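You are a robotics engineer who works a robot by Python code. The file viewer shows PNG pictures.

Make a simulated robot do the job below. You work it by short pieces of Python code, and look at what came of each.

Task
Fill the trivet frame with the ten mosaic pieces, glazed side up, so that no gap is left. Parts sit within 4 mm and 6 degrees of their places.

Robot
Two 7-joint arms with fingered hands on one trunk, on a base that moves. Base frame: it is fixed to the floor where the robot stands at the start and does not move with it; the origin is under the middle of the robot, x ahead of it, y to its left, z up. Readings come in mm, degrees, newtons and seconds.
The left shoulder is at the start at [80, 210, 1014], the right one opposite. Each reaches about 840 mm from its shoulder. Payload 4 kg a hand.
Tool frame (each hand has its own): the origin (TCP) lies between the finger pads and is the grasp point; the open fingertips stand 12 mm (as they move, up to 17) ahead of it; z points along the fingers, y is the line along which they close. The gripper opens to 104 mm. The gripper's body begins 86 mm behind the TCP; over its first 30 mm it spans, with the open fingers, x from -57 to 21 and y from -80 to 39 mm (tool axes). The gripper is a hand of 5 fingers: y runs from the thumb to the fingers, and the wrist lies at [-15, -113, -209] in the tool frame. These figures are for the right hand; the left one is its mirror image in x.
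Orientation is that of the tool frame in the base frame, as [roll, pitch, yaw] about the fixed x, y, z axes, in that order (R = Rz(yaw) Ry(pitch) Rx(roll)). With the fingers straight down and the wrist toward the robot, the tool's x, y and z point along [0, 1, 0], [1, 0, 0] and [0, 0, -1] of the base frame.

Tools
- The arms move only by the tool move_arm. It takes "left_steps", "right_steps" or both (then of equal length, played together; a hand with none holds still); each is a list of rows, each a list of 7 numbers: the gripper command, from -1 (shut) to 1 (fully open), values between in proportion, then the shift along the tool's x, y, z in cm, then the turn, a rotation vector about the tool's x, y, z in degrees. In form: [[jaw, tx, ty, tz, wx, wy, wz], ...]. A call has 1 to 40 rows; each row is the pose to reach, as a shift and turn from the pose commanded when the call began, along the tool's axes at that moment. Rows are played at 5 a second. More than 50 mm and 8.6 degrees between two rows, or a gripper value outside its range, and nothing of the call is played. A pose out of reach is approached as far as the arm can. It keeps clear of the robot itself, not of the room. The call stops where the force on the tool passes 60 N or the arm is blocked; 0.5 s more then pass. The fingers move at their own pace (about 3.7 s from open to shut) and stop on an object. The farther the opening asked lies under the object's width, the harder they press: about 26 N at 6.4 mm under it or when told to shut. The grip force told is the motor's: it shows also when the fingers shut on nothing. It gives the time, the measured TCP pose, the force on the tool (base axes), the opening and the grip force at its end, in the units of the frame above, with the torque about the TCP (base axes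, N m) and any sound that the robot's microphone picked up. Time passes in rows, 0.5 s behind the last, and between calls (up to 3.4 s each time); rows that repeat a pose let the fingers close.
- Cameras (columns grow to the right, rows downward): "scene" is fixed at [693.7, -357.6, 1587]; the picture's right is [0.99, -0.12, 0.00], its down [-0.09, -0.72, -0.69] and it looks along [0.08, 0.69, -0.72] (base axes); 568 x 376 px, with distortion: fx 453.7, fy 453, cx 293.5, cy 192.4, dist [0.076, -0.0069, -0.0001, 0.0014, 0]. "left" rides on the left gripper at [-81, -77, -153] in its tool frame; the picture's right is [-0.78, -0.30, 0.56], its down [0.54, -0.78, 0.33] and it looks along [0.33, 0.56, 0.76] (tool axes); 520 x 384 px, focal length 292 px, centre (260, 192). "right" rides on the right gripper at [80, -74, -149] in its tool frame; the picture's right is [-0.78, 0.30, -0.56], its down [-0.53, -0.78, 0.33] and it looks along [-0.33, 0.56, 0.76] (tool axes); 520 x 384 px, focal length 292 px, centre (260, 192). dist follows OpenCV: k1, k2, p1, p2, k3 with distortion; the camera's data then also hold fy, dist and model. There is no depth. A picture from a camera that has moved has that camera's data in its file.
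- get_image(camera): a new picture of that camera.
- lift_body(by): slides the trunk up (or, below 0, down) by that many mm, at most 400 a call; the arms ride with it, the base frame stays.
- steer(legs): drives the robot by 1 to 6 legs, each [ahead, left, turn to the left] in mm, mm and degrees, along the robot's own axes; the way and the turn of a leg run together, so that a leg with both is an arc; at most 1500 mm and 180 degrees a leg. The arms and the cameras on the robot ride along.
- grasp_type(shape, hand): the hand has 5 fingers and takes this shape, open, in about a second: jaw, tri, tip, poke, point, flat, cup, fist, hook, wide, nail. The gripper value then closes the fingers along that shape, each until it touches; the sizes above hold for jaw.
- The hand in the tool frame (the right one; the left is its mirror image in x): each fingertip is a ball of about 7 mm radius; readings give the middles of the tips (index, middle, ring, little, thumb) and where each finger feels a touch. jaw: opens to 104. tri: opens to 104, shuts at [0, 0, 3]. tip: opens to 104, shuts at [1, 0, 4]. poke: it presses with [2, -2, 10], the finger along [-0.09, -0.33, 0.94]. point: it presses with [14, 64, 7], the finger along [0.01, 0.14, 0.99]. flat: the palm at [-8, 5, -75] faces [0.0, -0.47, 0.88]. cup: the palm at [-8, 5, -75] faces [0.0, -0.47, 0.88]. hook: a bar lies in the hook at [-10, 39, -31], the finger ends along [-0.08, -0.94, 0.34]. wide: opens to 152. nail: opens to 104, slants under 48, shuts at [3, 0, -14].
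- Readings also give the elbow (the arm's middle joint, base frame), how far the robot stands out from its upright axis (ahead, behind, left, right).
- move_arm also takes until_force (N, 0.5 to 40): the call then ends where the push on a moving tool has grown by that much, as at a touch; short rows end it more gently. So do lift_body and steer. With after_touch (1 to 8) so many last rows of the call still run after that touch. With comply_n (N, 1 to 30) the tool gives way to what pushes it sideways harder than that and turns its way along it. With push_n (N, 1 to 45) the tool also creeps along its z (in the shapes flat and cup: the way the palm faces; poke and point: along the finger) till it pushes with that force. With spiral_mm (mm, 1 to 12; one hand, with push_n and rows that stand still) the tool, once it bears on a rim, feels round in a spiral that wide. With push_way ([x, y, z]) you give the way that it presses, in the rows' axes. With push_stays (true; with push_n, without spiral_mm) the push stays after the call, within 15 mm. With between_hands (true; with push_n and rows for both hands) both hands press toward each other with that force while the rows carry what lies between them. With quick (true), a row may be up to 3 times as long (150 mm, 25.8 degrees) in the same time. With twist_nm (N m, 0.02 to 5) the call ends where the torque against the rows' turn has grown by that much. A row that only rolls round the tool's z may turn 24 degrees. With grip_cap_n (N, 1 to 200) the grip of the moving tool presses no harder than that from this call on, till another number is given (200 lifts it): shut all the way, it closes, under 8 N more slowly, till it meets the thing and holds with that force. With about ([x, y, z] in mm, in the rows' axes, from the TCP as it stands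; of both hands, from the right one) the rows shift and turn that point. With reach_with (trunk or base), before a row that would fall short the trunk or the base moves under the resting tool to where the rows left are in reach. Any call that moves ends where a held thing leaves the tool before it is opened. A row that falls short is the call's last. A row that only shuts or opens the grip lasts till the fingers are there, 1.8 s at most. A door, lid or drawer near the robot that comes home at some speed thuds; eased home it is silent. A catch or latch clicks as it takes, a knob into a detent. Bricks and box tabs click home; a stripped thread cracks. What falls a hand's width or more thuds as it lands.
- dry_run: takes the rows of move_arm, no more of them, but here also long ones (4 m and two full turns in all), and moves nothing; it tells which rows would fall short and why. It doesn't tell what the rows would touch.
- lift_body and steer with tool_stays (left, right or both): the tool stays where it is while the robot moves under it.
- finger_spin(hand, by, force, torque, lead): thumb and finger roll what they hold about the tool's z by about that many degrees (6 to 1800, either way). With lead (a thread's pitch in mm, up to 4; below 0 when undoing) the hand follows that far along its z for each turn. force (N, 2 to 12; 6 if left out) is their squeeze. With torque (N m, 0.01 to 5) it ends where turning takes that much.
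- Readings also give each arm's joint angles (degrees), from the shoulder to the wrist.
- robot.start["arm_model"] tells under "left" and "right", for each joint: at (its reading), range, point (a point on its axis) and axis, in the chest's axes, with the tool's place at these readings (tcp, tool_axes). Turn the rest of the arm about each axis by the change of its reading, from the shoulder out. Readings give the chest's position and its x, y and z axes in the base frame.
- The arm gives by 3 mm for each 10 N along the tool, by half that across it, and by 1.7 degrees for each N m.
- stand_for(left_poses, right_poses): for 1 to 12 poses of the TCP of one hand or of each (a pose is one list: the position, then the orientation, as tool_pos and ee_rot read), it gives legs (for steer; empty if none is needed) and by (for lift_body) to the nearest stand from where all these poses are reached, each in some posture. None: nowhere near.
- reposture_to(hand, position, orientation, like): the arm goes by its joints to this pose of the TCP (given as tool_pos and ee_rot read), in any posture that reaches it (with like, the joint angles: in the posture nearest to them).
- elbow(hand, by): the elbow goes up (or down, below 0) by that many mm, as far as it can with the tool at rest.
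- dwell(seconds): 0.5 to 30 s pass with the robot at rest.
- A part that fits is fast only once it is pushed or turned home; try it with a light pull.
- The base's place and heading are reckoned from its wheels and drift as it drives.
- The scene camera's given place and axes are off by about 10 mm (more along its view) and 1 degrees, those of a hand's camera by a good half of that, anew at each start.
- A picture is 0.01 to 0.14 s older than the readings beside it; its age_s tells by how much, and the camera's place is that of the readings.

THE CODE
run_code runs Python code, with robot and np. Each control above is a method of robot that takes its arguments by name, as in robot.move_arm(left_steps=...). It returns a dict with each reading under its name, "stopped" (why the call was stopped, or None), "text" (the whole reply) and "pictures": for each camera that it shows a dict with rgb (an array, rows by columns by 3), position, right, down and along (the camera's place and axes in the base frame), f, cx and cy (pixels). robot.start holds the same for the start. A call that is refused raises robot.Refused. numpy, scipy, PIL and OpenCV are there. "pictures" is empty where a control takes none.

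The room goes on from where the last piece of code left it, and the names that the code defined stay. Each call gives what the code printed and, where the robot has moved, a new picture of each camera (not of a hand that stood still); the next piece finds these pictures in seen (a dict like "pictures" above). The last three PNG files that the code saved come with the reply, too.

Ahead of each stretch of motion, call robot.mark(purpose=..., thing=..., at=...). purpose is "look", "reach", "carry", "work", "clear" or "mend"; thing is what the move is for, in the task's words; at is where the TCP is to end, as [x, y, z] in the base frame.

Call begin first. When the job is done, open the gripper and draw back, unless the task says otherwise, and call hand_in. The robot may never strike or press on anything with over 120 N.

Request:
begin()

```text
The code runs in /workdir/runs/start0.
clock: 0.0
left_tool_pos: [419.1, 437.7, 1051.9]
left_ee_rot: [-179.9, 0.1, 90.0]
left_wrist_force: [0.5, 0.6, 0.7]
left_ft_torque: [-0.01, -0.03, 0.04]
left_width: 103.9
left_grip_force: 0.0
left_shape: jaw
left_fingertips: [[-5.5, 58.2, 3.2], [10.5, 59.3, 4.1], [28.4, 59.7, -0.1], [42.9, 56.4, -19.1], [-0.2, -58.5, 1.9]]
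left_joint angles: [70.6, 90.1, -27.6, 86.1, 75.3, -115.4, 5.7]
left_elbow: [171.0, 499.4, 999.5]
right_tool_pos: [591.9, -28.6, 1039.6]
right_ee_rot: [-179.9, 0.2, 90.0]
right_wrist_force: [0.5, 0.9, -0.6]
right_ft_torque: [-0.01, -0.01, -0.01]
right_width: 103.7
right_grip_force: 0.0
right_shape: jaw
right_fingertips: [[5.6, 58.7, 2.8], [-10.8, 59.3, 4.3], [-27.8, 59.0, -0.2], [-43.1, 57.5, -18.7], [0.0, -58.8, 2.5]]
right_joint angles: [-23.8, 87.0, 1.8, 63.7, -17.1, -114.8, 10.8]
right_elbow: [356.6, -88.3, 979.4]
trunk travel left (down, up): [-389.0, 451.0]
robot x, y, heading: [2.0, -1.7, 0.3]
stands out: [667.0, 270.0, 558.0, 293.0]
chest position: [1.9, 1.9, 1014.1]
chest axes: [[1.0, 0.0, -0.0027], [0.0, 1.0, -0.0016], [0.0027, 0.0016, 1.0]]
at 0 s; pictures: scene, right, left
```

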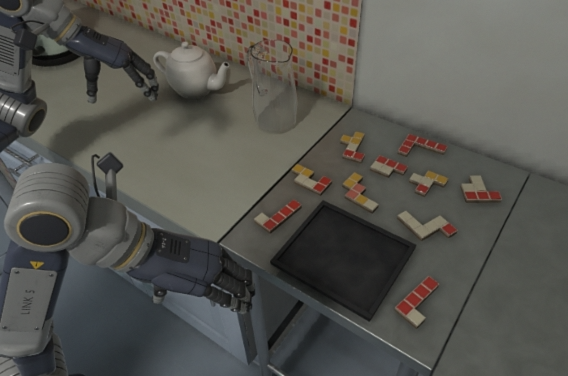

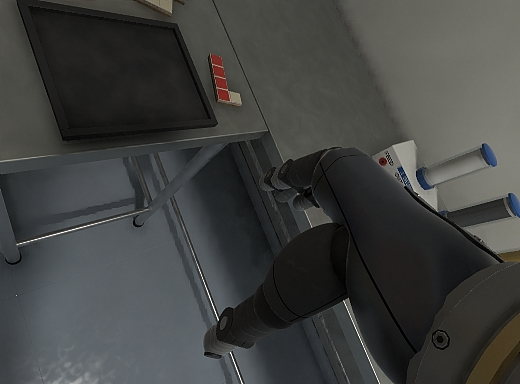

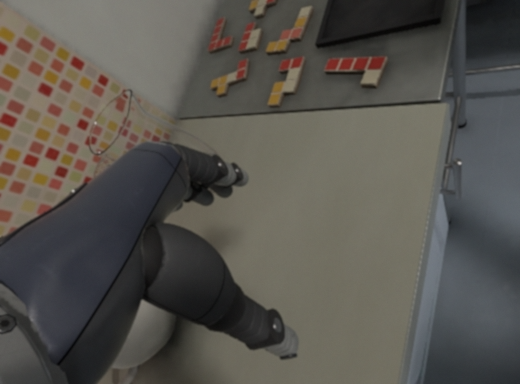

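```python
from PIL import Image
import cv2, json
S=robot.start
print(S.keys())
for k,v in S['pictures'].items():
    print(k,{a:(b if a!='rgb' else b.shape) for a,b in v.items()})
print(S['arm_model'])
im=S['pictures']['scene']['rgb']
Image.fromarray(im[110:350,230:530]).resize((1500,1200),Image.LANCZOS).save('s0.png')
Image.fromarray(S['pictures']['left']['rgb'][0:130,180:460]).resize((1400,650),Image.LANCZOS).save('l0.png')
Image.fromarray(S['pictures']['right']['rgb'][0:200,0:300]).resize((1200,800),Image.LANCZOS).save('r0.png')
```

```text
dict_keys(['stopped', 'text', 'clock', 'left_tool_pos', 'left_ee_rot', 'left_wrist_force', 'left_ft_torque', 'left_width', 'left_grip_force', 'left_shape', 'left_fingertips', 'left_joint angles', 'left_elbow', 'right_tool_pos', 'right_ee_rot', 'right_wrist_force', 'right_ft_torque', 'right_width', 'right_grip_force', 'right_shape', 'right_fingertips', 'right_joint angles', 'right_elbow', 'trunk travel left (down, up)', 'robot x, y, heading', 'stands out', 'chest position', 'chest axes', 'pictures', 'arm_model'])
scene {'position': array([ 693.7, -357.6, 1587. ]), 'right': array([ 0.9927, -0.1209,  0.    ]), 'down': array([-0.0873, -0.7172, -0.6914]), 'along': array([ 0.0836,  0.6863, -0.7225]), 'f': 453.7, 'cx': 293.5, 'cy': 192.4, 'fy': 453.0, 'dist': array([ 0.076 , -0.0069, -0.0001,  0.0014,  0.    ]), 'model': 'radial', 'age_s': 0.036, 'rgb': (376, 568, 3)}
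right {'position': array([ 517.6,   52.5, 1186.5]), 'right': array([ 0.2972, -0.7747,  0.558 ]), 'down': array([-0.7769, -0.536 , -0.3304]), 'along': array([ 0.5551, -0.3353, -0.7613]), 'f': 291.8, 'cx': 260.0, 'cy': 192.0, 'age_s': 0.021, 'rgb': (384, 520, 3)}
left {'position': array([ 343.1,  356.7, 1205.1]), 'right': array([-0.2964, -0.7765, -0.5559]), 'down': array([-0.7775,  0.5343, -0.3317]), 'along': array([ 0.5546,  0.3339, -0.7622]), 'f': 291.8, 'cx': 260.0, 'cy': 192.0, 'age_s': 0.027, 'rgb': (384, 520, 3)}
{'left': {'at': [70.64, 90.06, -27.64, 86.09, 75.3, -115.36, 5.67], 'range': [[-107.0, 107.0], [-66.0, 124.0], [-147.0, 147.0], [2.0, 147.0], [-164.0, 164.0], [-115.0, 115.0], [-172.0, 172.0]], 'point': [[77.1, 208.2, 70.6], [77.3, 208.3, 0.6], [107.1, 293.2, 1.0], [168.0, 494.5, -16.1], [205.8, 466.7, 70.0], [298.9, 448.0, 250.6], [341.3, 448.2, 194.9]], 'axis': [[-0.0027, -0.0016, 1.0], [0.9435, -0.3314, 0.002], [-0.3314, -0.9435, -0.0034], [0.8372, -0.2924, -0.4621], [-0.4566, 0.0914, -0.885], [-0.0786, -0.995, -0.0622], [-0.6052, -0.0019, 0.7961]], 'slides': [False, False, False, False, False, False, False], 'tcp': [413.3, 433.5, 41.8], 'tool_axes': [[0.0, 1.0, 0.0024], [1.0, 0.0, 0.0043], [0.0043, 0.0024, -1.0]]}, 'right': {'at': [-23.77, 87.0, 1.8, 63.73, -17.13, -114.76, 10.85], 'range': [[-107.0, 107.0], [-66.0, 124.0], [-147.0, 147.0], [2.0, 147.0], [-164.0, 164.0], [-115.0, 115.0], [-172.0, 172.0]], 'point': [[77.1, -211.8, 70.0], [77.3, -211.7, 0.0], [159.5, -175.4, -4.5], [350.3, -90.7, -34.8], [378.3, -81.7, 58.8], [471.4, -47.1, 237.0], [513.8, -47.0, 181.3]], 'axis': [[0.0027, 0.0016, -1.0], [0.403, -0.9152, -0.0004], [0.9141, 0.4026, -0.0492], [0.4014, -0.9153, -0.0319], [0.4564, 0.1697, 0.8734], [0.1498, -0.9823, 0.1126], [0.6053, 0.001, -0.796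]], 'slides': [False, False, False, False, False, False, False], 'tcp': [585.8, -31.8, 28.3], 'tool_axes': [[0.0, 1.0, 0.0013], [1.0, 0.0, 0.0043], [0.0043, 0.0013, -1.0]]}}
at 0 s; pictures: s0.png, l0.png, r0.png
```

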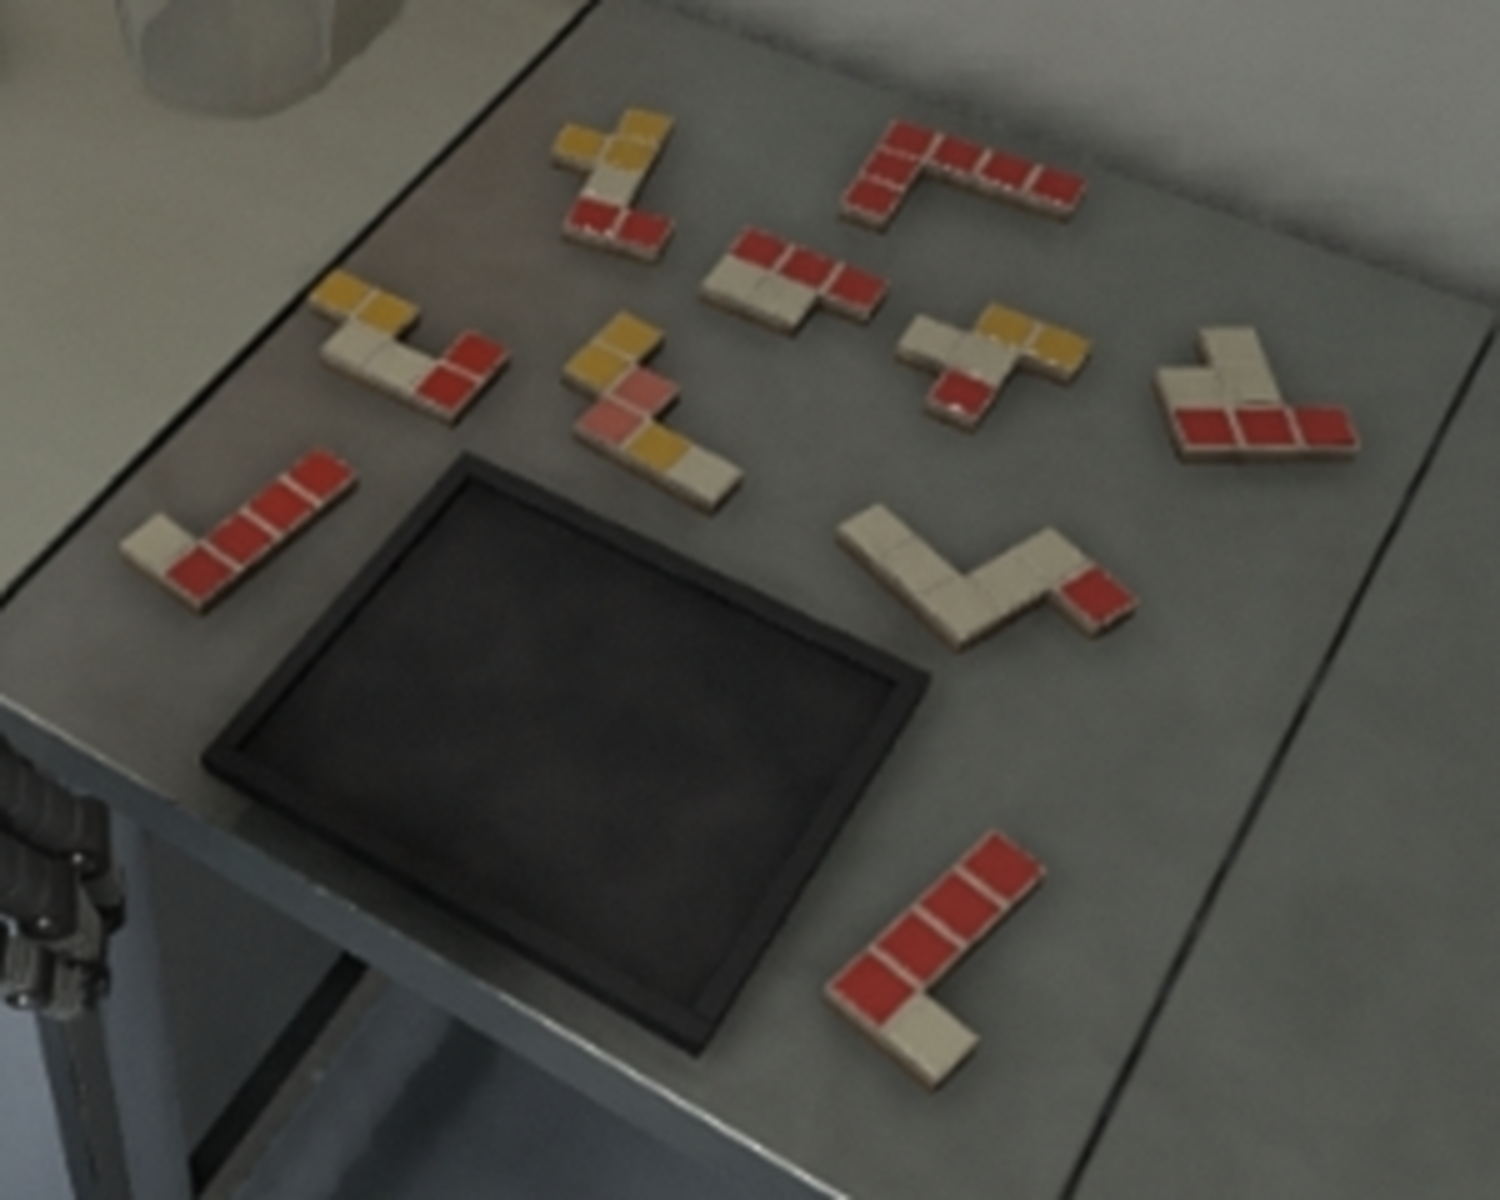

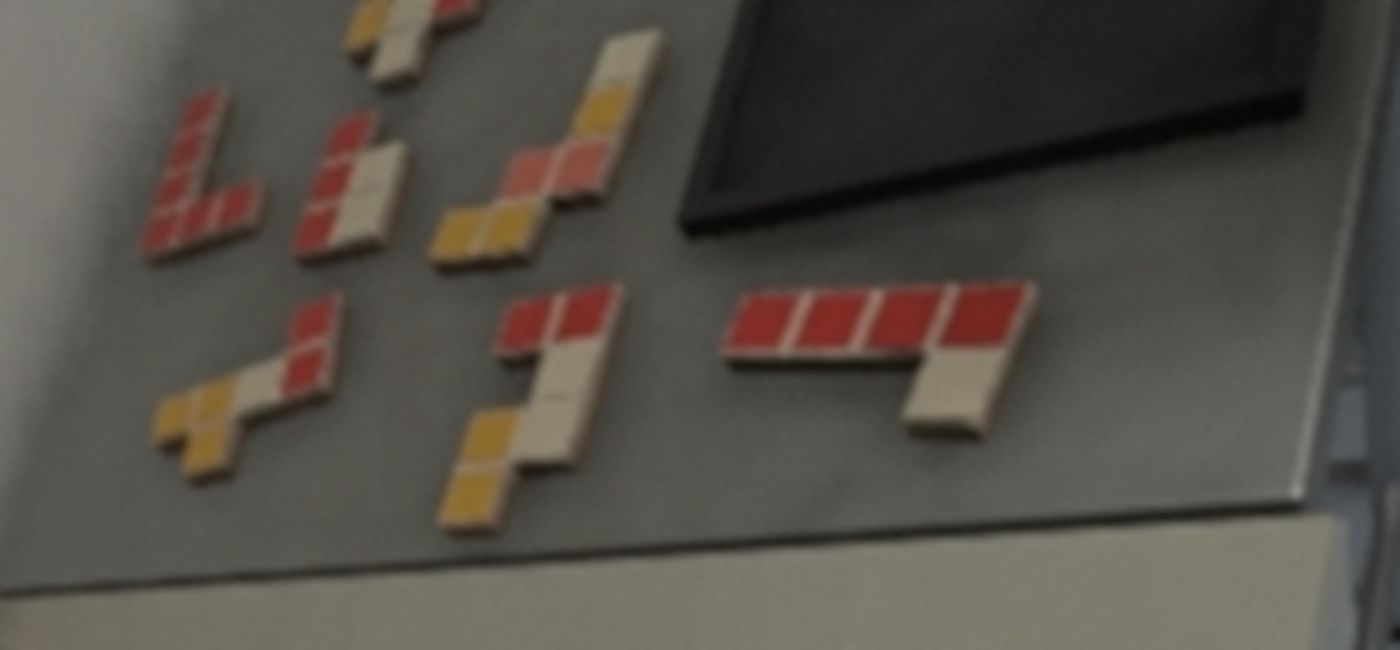

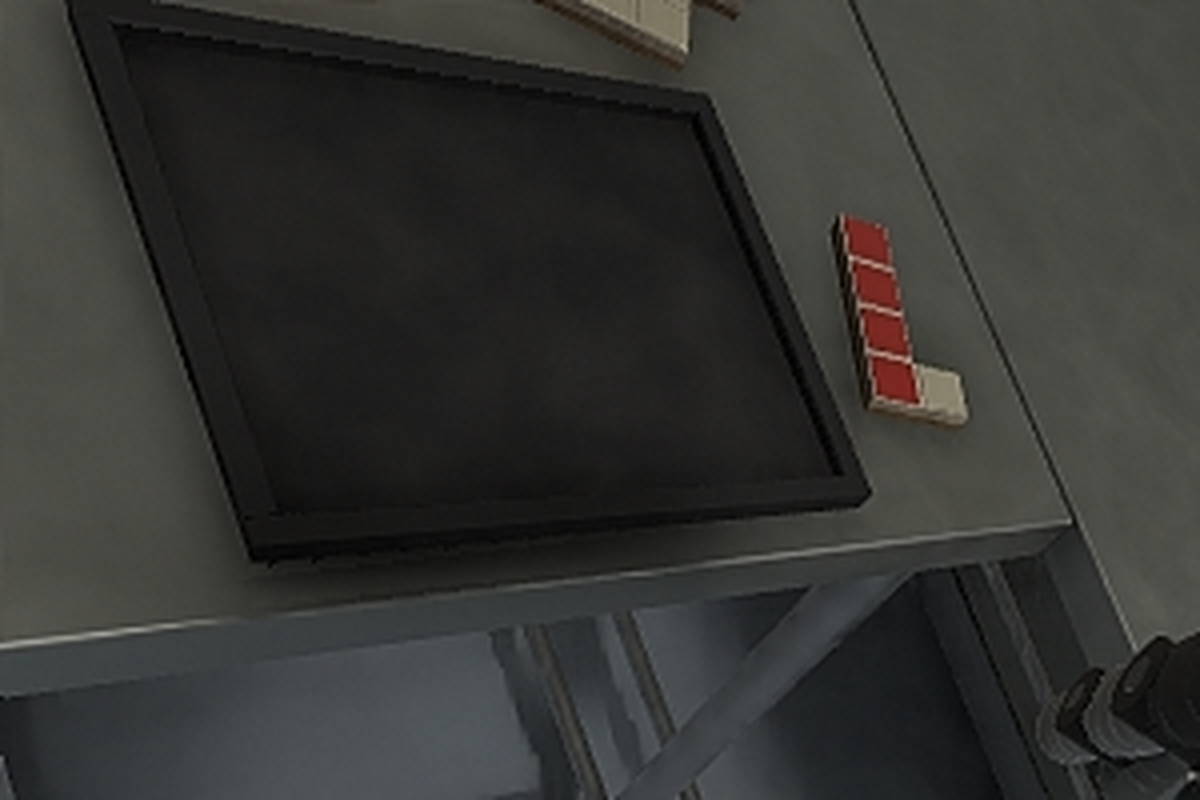

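```python
from scipy.spatial.transform import Rotation as Rot
from scipy.optimize import least_squares
np.set_printoptions(precision=1,suppress=True,linewidth=160)
def camR(c): return np.stack([c['right'],c['down'],c['along']],1).astype(float)
def camK(c): return np.array([[c['f'],0,c['cx']],[0,c.get('fy',c['f']),c['cy']],[0,0,1.]])
def camD(c): return np.array(c.get('dist',np.zeros(5)),float)
def proj(c,P):
    P=np.asarray(P,float); sh=P.shape[:-1]
    q=(P.reshape(-1,3)-c['position'])@camR(c)
    x=q[:,0]/q[:,2]; y=q[:,1]/q[:,2]
    k1,k2,p1,p2,k3=camD(c); r2=x*x+y*y
    rad=1+k1*r2+k2*r2*r2+k3*r2**3
    xd=x*rad+2*p1*x*y+p2*(r2+2*x*x); yd=y*rad+p1*(r2+2*y*y)+2*p2*x*y
    return np.stack([c['f']*xd+c['cx'],c.get('fy',c['f'])*yd+c['cy']],-1).reshape(sh+(2,))
def ray(c,uv):
    n=cv2.undistortPoints(np.array(uv,float).reshape(-1,1,2),camK(c),camD(c)).reshape(-1,2)
    d=np.c_[n,np.ones(len(n))]@camR(c).T
    return d/np.linalg.norm(d,axis=1,keepdims=True)
def onz(c,uv,z):
    d=ray(c,uv); t=(z-c['position'][2])/d[:,2]
    return c['position']+d*t[:,None]
def tri(obs):
    A=np.zeros((3,3));b=np.zeros(3)
    for c,uv in obs:
        d=ray(c,uv)[0]; M=np.eye(3)-np.outer(d,d); A+=M;b+=M@c['position']
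    P=np.linalg.solve(A,b)
    return P,[proj(c,P)-uv for c,uv in obs]
def ortho(c,z,x0,x1,y0,y1,s=2.,R2=None,o=None):
    xs=np.arange(x0,x1,1/s); ys=np.arange(y1,y0,-1/s)
    X,Y=np.meshgrid(xs,ys)
    XY=np.stack([X,Y],-1)
    if R2 is not None: XY=XY@R2.T+o
    uv=proj(c,np.concatenate([XY,np.full(X.shape+(1,),z)],-1)).astype(np.float32)
    return cv2.remap(c['rgb'],uv[...,0],uv[...,1],cv2.INTER_CUBIC)
P0=S['pictures']; cs,cl,cr=P0['scene'],P0['left'],P0['right']
sp=lambda x,y:(230+(x+.5)/5-.5,110+(y+.5)/5-.5)
lp=lambda x,y:(180+(x+.5)/5-.5,(y+.5)/5-.5)
rp=lambda x,y:((x+.5)/4-.5,(y+.5)/4-.5)
print(tri([(cs,sp(997,868)),(cr,rp(866,240))]))
print(tri([(cs,sp(874,987)),(cr,rp(895,381))]))
print(tri([(cs,sp(321,476)),(cl,lp(766,320))]))
print(tri([(cs,sp(199,572)),(cl,lp(984,315))]))
print(tri([(cs,sp(341,291)),(cl,lp(474,497))]))
print(tri([(cs,sp(1056,187)),(cl,lp(203,108))]))
print(tri([(cs,sp(202,760)),(cl,lp(1303,90)),(cr,rp(244,517))]))
print(tri([(cs,sp(931,677)),(cr,rp(709,94))]))
```

```text
(array([1003.1,   79.2,  814.1]), [array([-3.5,  9.7]), array([ -1.3, -11.6])])
(array([938.8,  34.2, 816.1]), [array([-4.7, 10.1]), array([ -1., -12.])])
(array([770.3, 314.6, 825.7]), [array([-2.6,  4.3]), array([-6.1, -2. ])])
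(array([710.1, 265.5, 826.2]), [array([-3.3,  4.4]), array([-7.3, -2.3])])
(array([795.9, 434.2, 824.3]), [array([-1.9,  4.3]), array([-5.5, -1.8])])
(array([1162.2,  460.7,  830.1]), [array([-1.1,  3.8]), array([-3.5, -1.3])])
(array([700.6, 164.3, 825.3]), [array([-4.6,  6.6]), array([-4.8, -1.1]), array([-1.8, -8.1])])
(array([1006.8,  168.4,  817. ]), [array([-2.5,  9.2]), array([ -2.4, -12.8])])
at 0 s; pictures: none, as the robot has not moved
```

```python
ims=[robot.get_image(camera='scene') for _ in range(8)]
print(ims[0].keys(), ims[0]['text'])
avg=np.mean([i['pictures']['scene']['rgb'].astype(float) for i in ims],0)
cs0=dict(cs); cs0['rgb']=np.clip(avg,0,255).astype(np.uint8)
o=ortho(cs0,825,600,1300,-100,600,2.)
Image.fromarray(np.clip(o*1.4,0,255).astype(np.uint8)).save('o.png')
o=ortho(cs0,820,-100,1500,-400,1200,.7)
Image.fromarray(np.clip(o*1.4,0,255).astype(np.uint8)).save('o2.png')
Image.fromarray(cs0['rgb']).resize((1704,1128),Image.LANCZOS).save('s1.png')
```

```text
dict_keys(['stopped', 'text', 'taken', 'pictures']) taken
at 0 s; pictures: o.png, o2.png, s1.png
```

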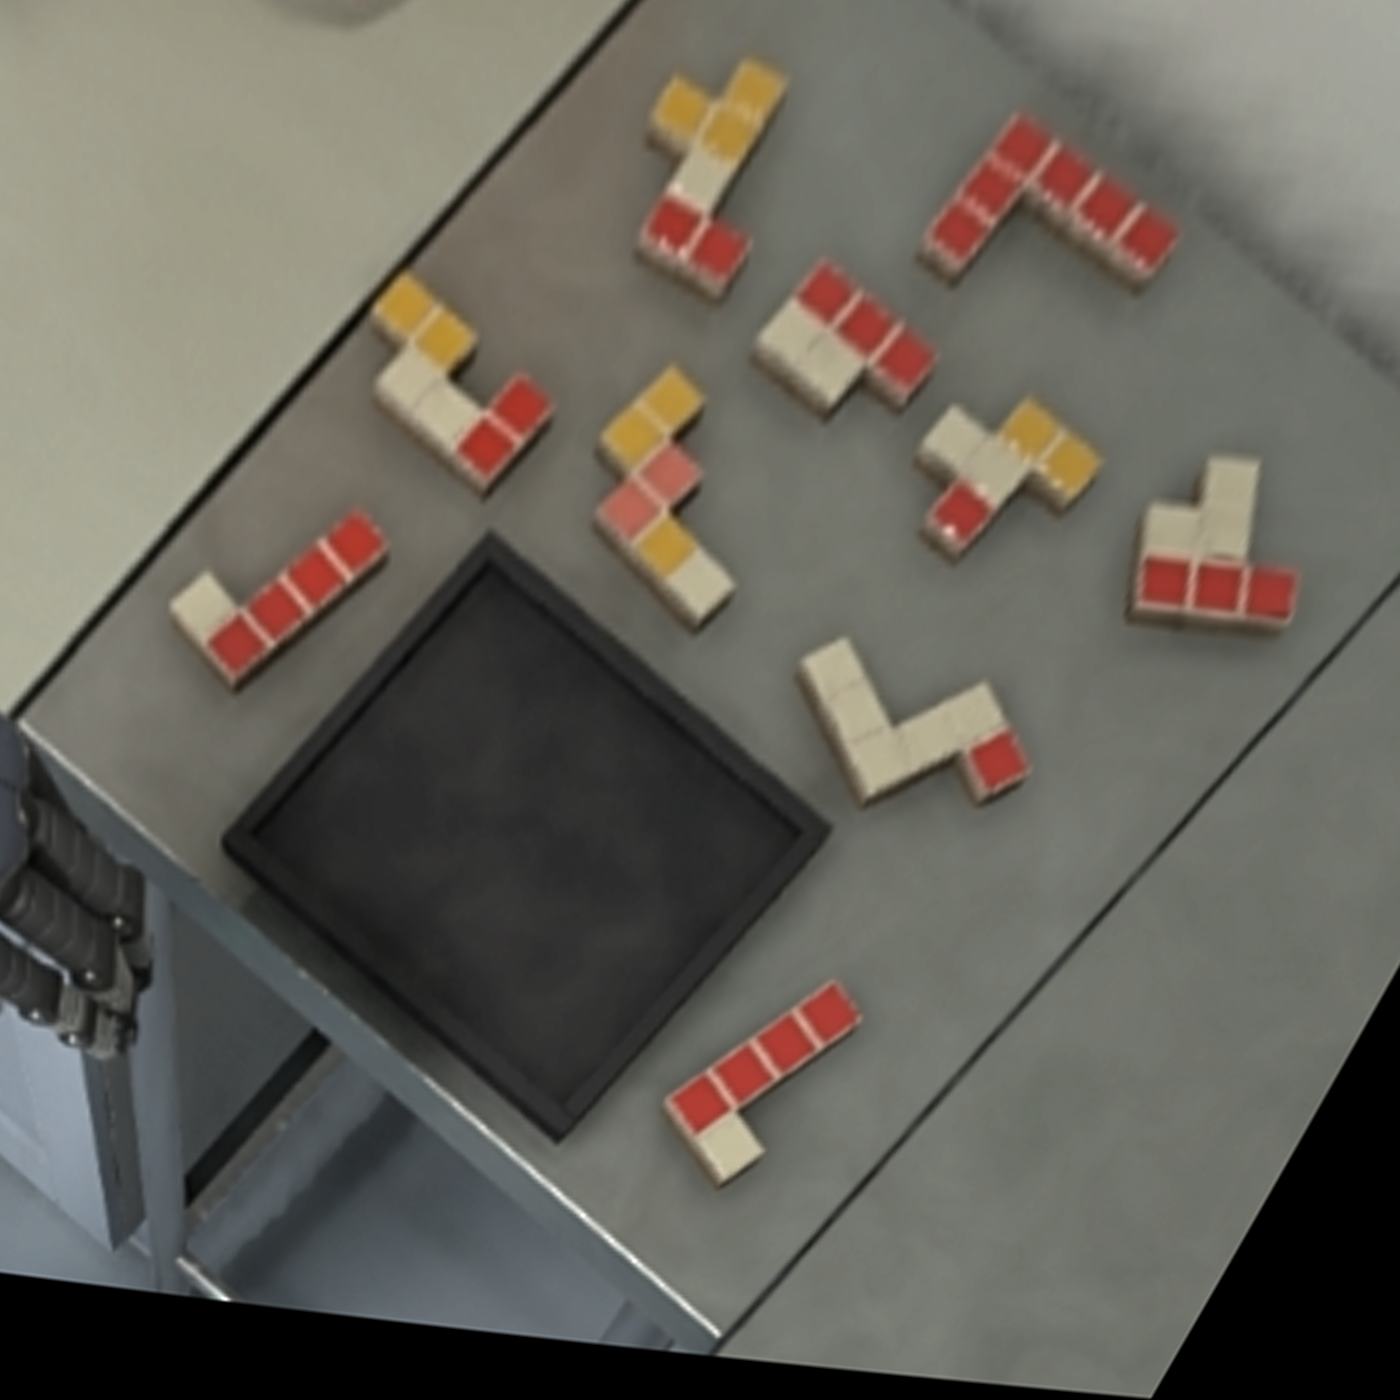

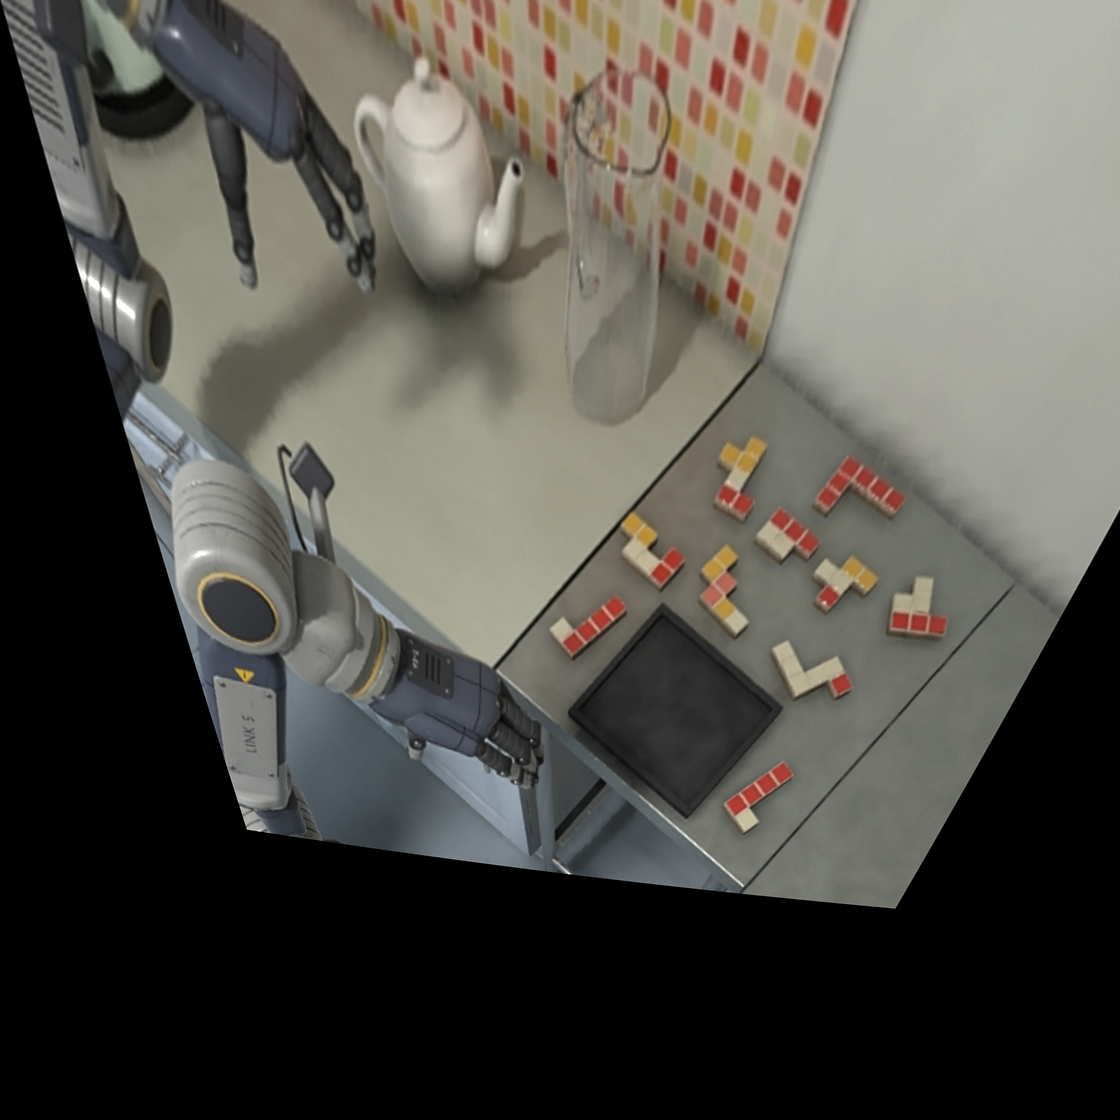

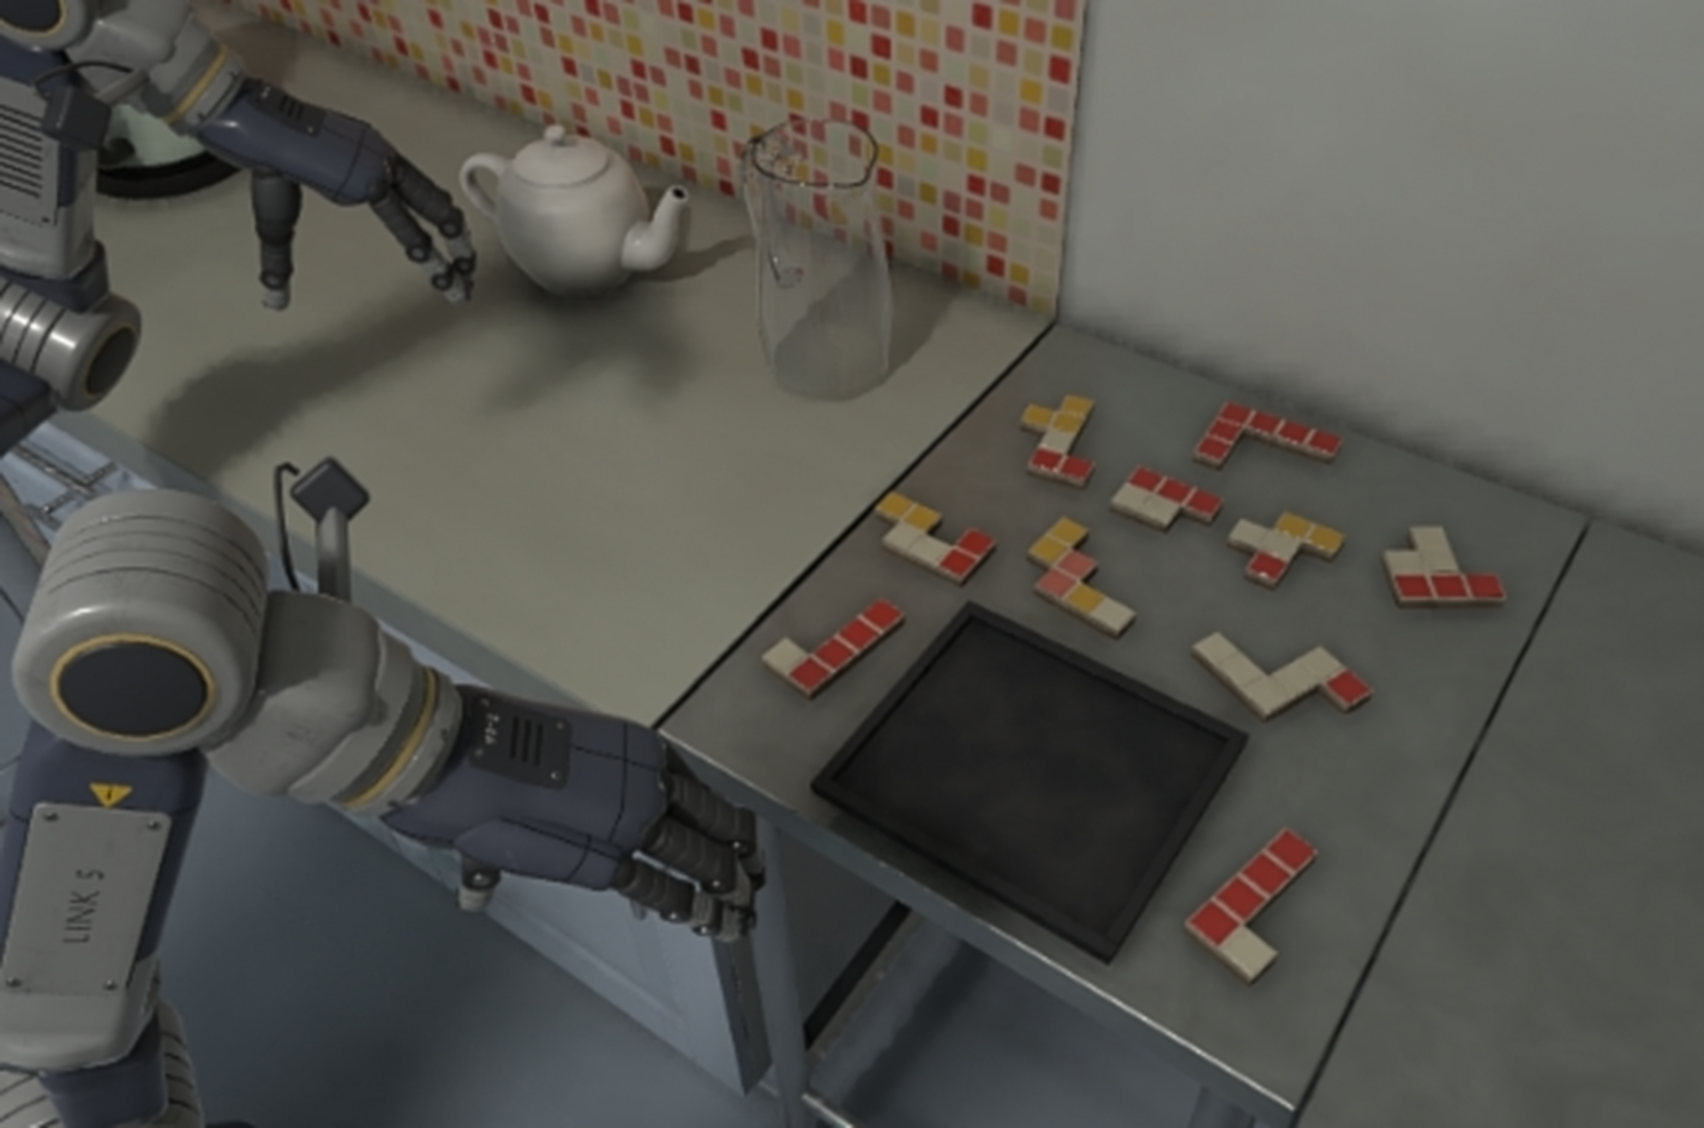

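```python
PIECES={
'A':{(0,0):('R',237,648),(1,0):('R',277,612),(2,0):('R',317,577),(3,0):('R',356,541),(0,1):('C',203,606)},
'B':{(0,0):('R',485,445),(1,0):('R',520,405),(0,1):('C',446,412),(0,2):('C',407,377),(1,2):('Y',442,337),(1,3):('Y',404,302)},
'C':{(0,0):('R',674,225),(0,-1):('R',720,250),(1,0):('C',701,180),(2,0):('Y',729,134),(3,0):('Y',756,88),(2,1):('Y',682,107)},
'D':{(0,0):('R',956,233),(1,0):('R',990,190),(2,0):('R',1024,145),(2,-1):('R',1066,177),(2,-2):('R',1107,209),(2,-3):('R',1148,241)},
'E':{(0,0):('C',790,333),(0,-1):('C',829,367),(1,0):('R',826,291),(1,-1):('R',865,325),(1,-2):('R',904,359)},
'F':{(0,0):('P',629,511),(1,0):('P',668,474),(1,1):('Y',632,434),(2,1):('Y',672,398),(0,-1):('Y',666,550),(0,-2):('C',702,589)},
'G':{(0,0):('R',958,514),(1,0):('C',994,472),(1,1):('C',953,438),(2,0):('Y',1031,429),(2,-1):('Y',1071,463)},
'H':{(0,0):('R',1165,582),(1,0):('R',1218,586),(2,0):('R',1271,591),(0,1):('C',1171,531),(1,1):('C',1224,535),(1,2):('C',1231,482)},
'I':{(0,0):('C',881,764),(0,1):('C',857,717),(0,2):('C',833,670),(1,0):('C',928,740),(2,0):('C',975,715),(2,-1):('R',998,761)},
'J':{(0,0):('R',699,1103),(1,0):('R',742,1073),(2,0):('R',786,1043),(3,0):('R',829,1013),(0,-1):('C',729,1147)}}
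def R2(a):
    a=np.radians(a); return np.array([[np.cos(a),-np.sin(a)],[np.sin(a),np.cos(a)]])
pose0={}
for n,p in PIECES.items():
    g=np.array(list(p.keys()),float); w=np.array([[600+v[1]/2,600-v[2]/2] for v in p.values()])
    r=least_squares(lambda q:((g*q[3])@R2(q[2]).T+q[:2]-w).ravel(),[*w[0],30,26])
    pose0[n]=r.x[:3]; print(n,r.x,np.abs(r.fun).max())
def rotc(c,k):
    x,y=c
    for _ in range(k%4): x,y=-y,x
    return x,y
NX,NY=7,8  # frame x: away from table edge, y: to the left
plc={}
for n,p in PIECES.items():
    L=[]
    for k in range(4):
        for ox in range(NX):
            for oy in range(NY):
                cells=[(rotc(c,k)[0]+ox,rotc(c,k)[1]+oy) for c in p]
                if all(0<=x<NX and 0<=y<NY for x,y in cells):
                    L.append((sum(1<<(y*NX+x) for x,y in cells),k,ox,oy,cells))
    plc[n]=L
bylow={}
for n,L in plc.items():
    for e in L: bylow.setdefault((e[0]&-e[0]),[]).append((n,e))
sols=[]
def rec(m,used):
    if len(used)==10: sols.append(dict(used)); return
    low=~m&(m+1)
    for n,e in bylow.get(low,[]):
        if n not in used and not e[0]&m:
            used[n]=e; rec(m|e[0],used); del used[n]
rec(0,{})
print(len(sols))
for s in sols:
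    G={}
    for n,e in s.items():
        for c,v in zip(e[4],PIECES[n].values()): G[c]=n+v[0].lower()
    for x in range(NX-1,-1,-1): print(' '.join(G[(x,y)] for y in range(NY-1,-1,-1)))
    print({n:(e[1:4],round((48.5+90*e[1]-pose0[n][2]+180)%360-180)) for n,e in sorted(s.items())})
```

```text
A [718.7 276.6  41.5  26.5] 0.5789474186900634
B [842.7 377.4  48.4  26. ] 0.6603773677543927
C [937.2 487.7  59.3  26.4] 0.7499999912286057
D [1079.   484.3   53.3   26.7] 1.1521738525307228
E [995.1 434.1  49.7  26.4] 0.8500000327248927
F [914.5 344.8  42.8  26.9] 0.286885244237169
G [1079.7  343.    50.5   27.4] 0.8333332829377014
H [1183.1  309.2   -5.8   26.3] 0.9189186056735252
I [1040.6  218.2   27.5   26.3] 0.35245899991065244
J [949.4  48.4  34.7  26.4] 0.15789474031062056
2
Er Cr Cr Jr Jr Jr Jr Hr
Er Ec Cc Jc Fc Hc Hc Hr
Er Ec Cy Cy Fy Gy Hc Hr
Dr Ic Cy Fp Fp Gy Gc Gr
Dr Ic Fy Fy By By Gc Br
Dr Ic Ic Ic Ac Bc Bc Br
Dr Dr Dr Ir Ar Ar Ar Ar
{'A': ((3, 0, 3), -83), 'B': ((0, 1, 0), 0), 'C': ((2, 6, 5), 169), 'D': ((1, 0, 5), 85), 'E': ((1, 4, 6), 89), 'F': ((1, 3, 3), 96), 'G': ((1, 3, 0), 88), 'H': ((0, 4, 0), 54), 'I': ((3, 1, 6), -69), 'J': ((3, 6, 4), -76)}
Ar Ar Ar Ar Ir Dr Dr Dr
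Br Bc Bc Ac Ic Ic Ic Dr
Br Gc By By Fy Fy Ic Dr
Gr Gc Gy Fp Fp Cy Ic Dr
Hr Hc Gy Fy Cy Cy Ec Er
Hr Hc Hc Fc Jc Cc Ec Er
Hr Jr Jr Jr Jr Cr Cr Er
{'A': ((1, 6, 4), 97), 'B': ((2, 5, 7), -180), 'C': ((0, 0, 2), -11), 'D': ((3, 6, 2), -95), 'E': ((3, 2, 1), -91), 'F': ((3, 3, 4), -84), 'G': ((3, 3, 7), -92), 'H': ((2, 2, 7), -126), 'I': ((1, 5, 1), 111), 'J': ((1, 0, 3), 104)}
at 0 s; pictures: none, as the robot has not moved
```

```python
import time, os
print(os.cpu_count())
def grab(cam,n=4):
    L=[robot.get_image(camera=cam)['pictures'][cam] for _ in range(n)]
    c=dict(L[-1]); c['rgb']=np.clip(np.mean([l['rgb'].astype(float) for l in L],0)+.5,0,255).astype(np.uint8); return c
cr0=grab('right',8); cl0=grab('left',8)
def crop(c,x0,y0,x1,y1,s,name,g=1.):
    a=np.clip(c['rgb'][y0:y1,x0:x1]*float(g),0,255).astype(np.uint8)
    Image.fromarray(a).resize((int(a.shape[1]*s),int(a.shape[0]*s)),Image.BICUBIC).save(name)
crop(cr0,160,0,270,140,9,'a.png',1.8)
crop(cr0,0,0,520,384,3,'b.png',1.8)
crop(cl0,0,0,520,384,3,'c.png',1.4)
AM=S['arm_model']
def fk(h,q):
    m=AM[h]; R=np.eye(3); t=np.zeros(3); pts=[];axs=[]
    for i in range(7):
        a=np.array(m['axis'][i]);a=a/np.linalg.norm(a); p=np.array(m['point'][i])
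        pts.append(R@p+t); axs.append(R@a)
        Ri=Rot.from_rotvec(a*np.radians(q[i]-m['at'][i])).as_matrix()
        t=t+R@(p-Ri@p); R=R@Ri
    return R@np.array(m['tcp'])+t, R@np.array(m['tool_axes']).T, np.array(pts),np.array(axs)
for q in ([0,0,0,2,0,0,0],[0,90,0,2,0,0,0],[0,90,0,10,0,0,0],[0,90,0,20,0,0,0],[0,0,0,90,0,0,0],[0,0,0,147,0,0,0]):
    p,R,pts,_=fk('right',q); print(q,p,pts[3],pts[5],np.linalg.norm(pts[5]-pts[1]))
poses=[[1133,511,825,180,0,90+53],[950,510,825,180,0,90-31],[1212,332,825,180,0,90-6],[760,180,825,180,0,90+138],[880,80,825,180,0,90-42],[880,80,825,180,0,90+48]]
print(robot.stand_for(right_poses=poses))
```

```text
2
[0, 0, 0, 2, 0, 0, 0] [  62.9 -195.3 -835.6] [  58.  -211.1 -300. ] [  89.3 -210.7 -599.1] 599.2411193067035
[0, 90, 0, 2, 0, 0, 0] [ 913.  -196.7  -14.3] [ 377.3 -211.6  -19.3] [ 676.4 -211.7   12. ] 599.2411193067032
[0, 90, 0, 10, 0, 0, 0] [ 907.1 -196.8   60.2] [ 377.3 -211.6  -19.3] [ 669.2 -211.8   53.3] 594.2558830347292
[0, 90, 0, 20, 0, 0, 0] [ 885.2 -196.9  151. ] [ 377.3 -211.6  -19.3] [ 652.1 -211.9  102.9] 583.9572177858669
[0, 0, 0, 90, 0, 0, 0] [ 593.5 -196.2 -313.8] [  58.  -211.1 -300. ] [ 358.  -211.3 -279.2] 395.9497316751794
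[0, 0, 0, 147, 0, 0, 0] [ 361.3 -197.   141.6] [  58.  -211.1 -300. ] [ 204.  -211.6  -37.1] 131.9941489833972
{'stopped': None, 'text': 'legs: None\nby: None', 'legs': None, 'by': None, 'pictures': {}}
at 0 s; pictures: scene, a.png, b.png, c.png
```

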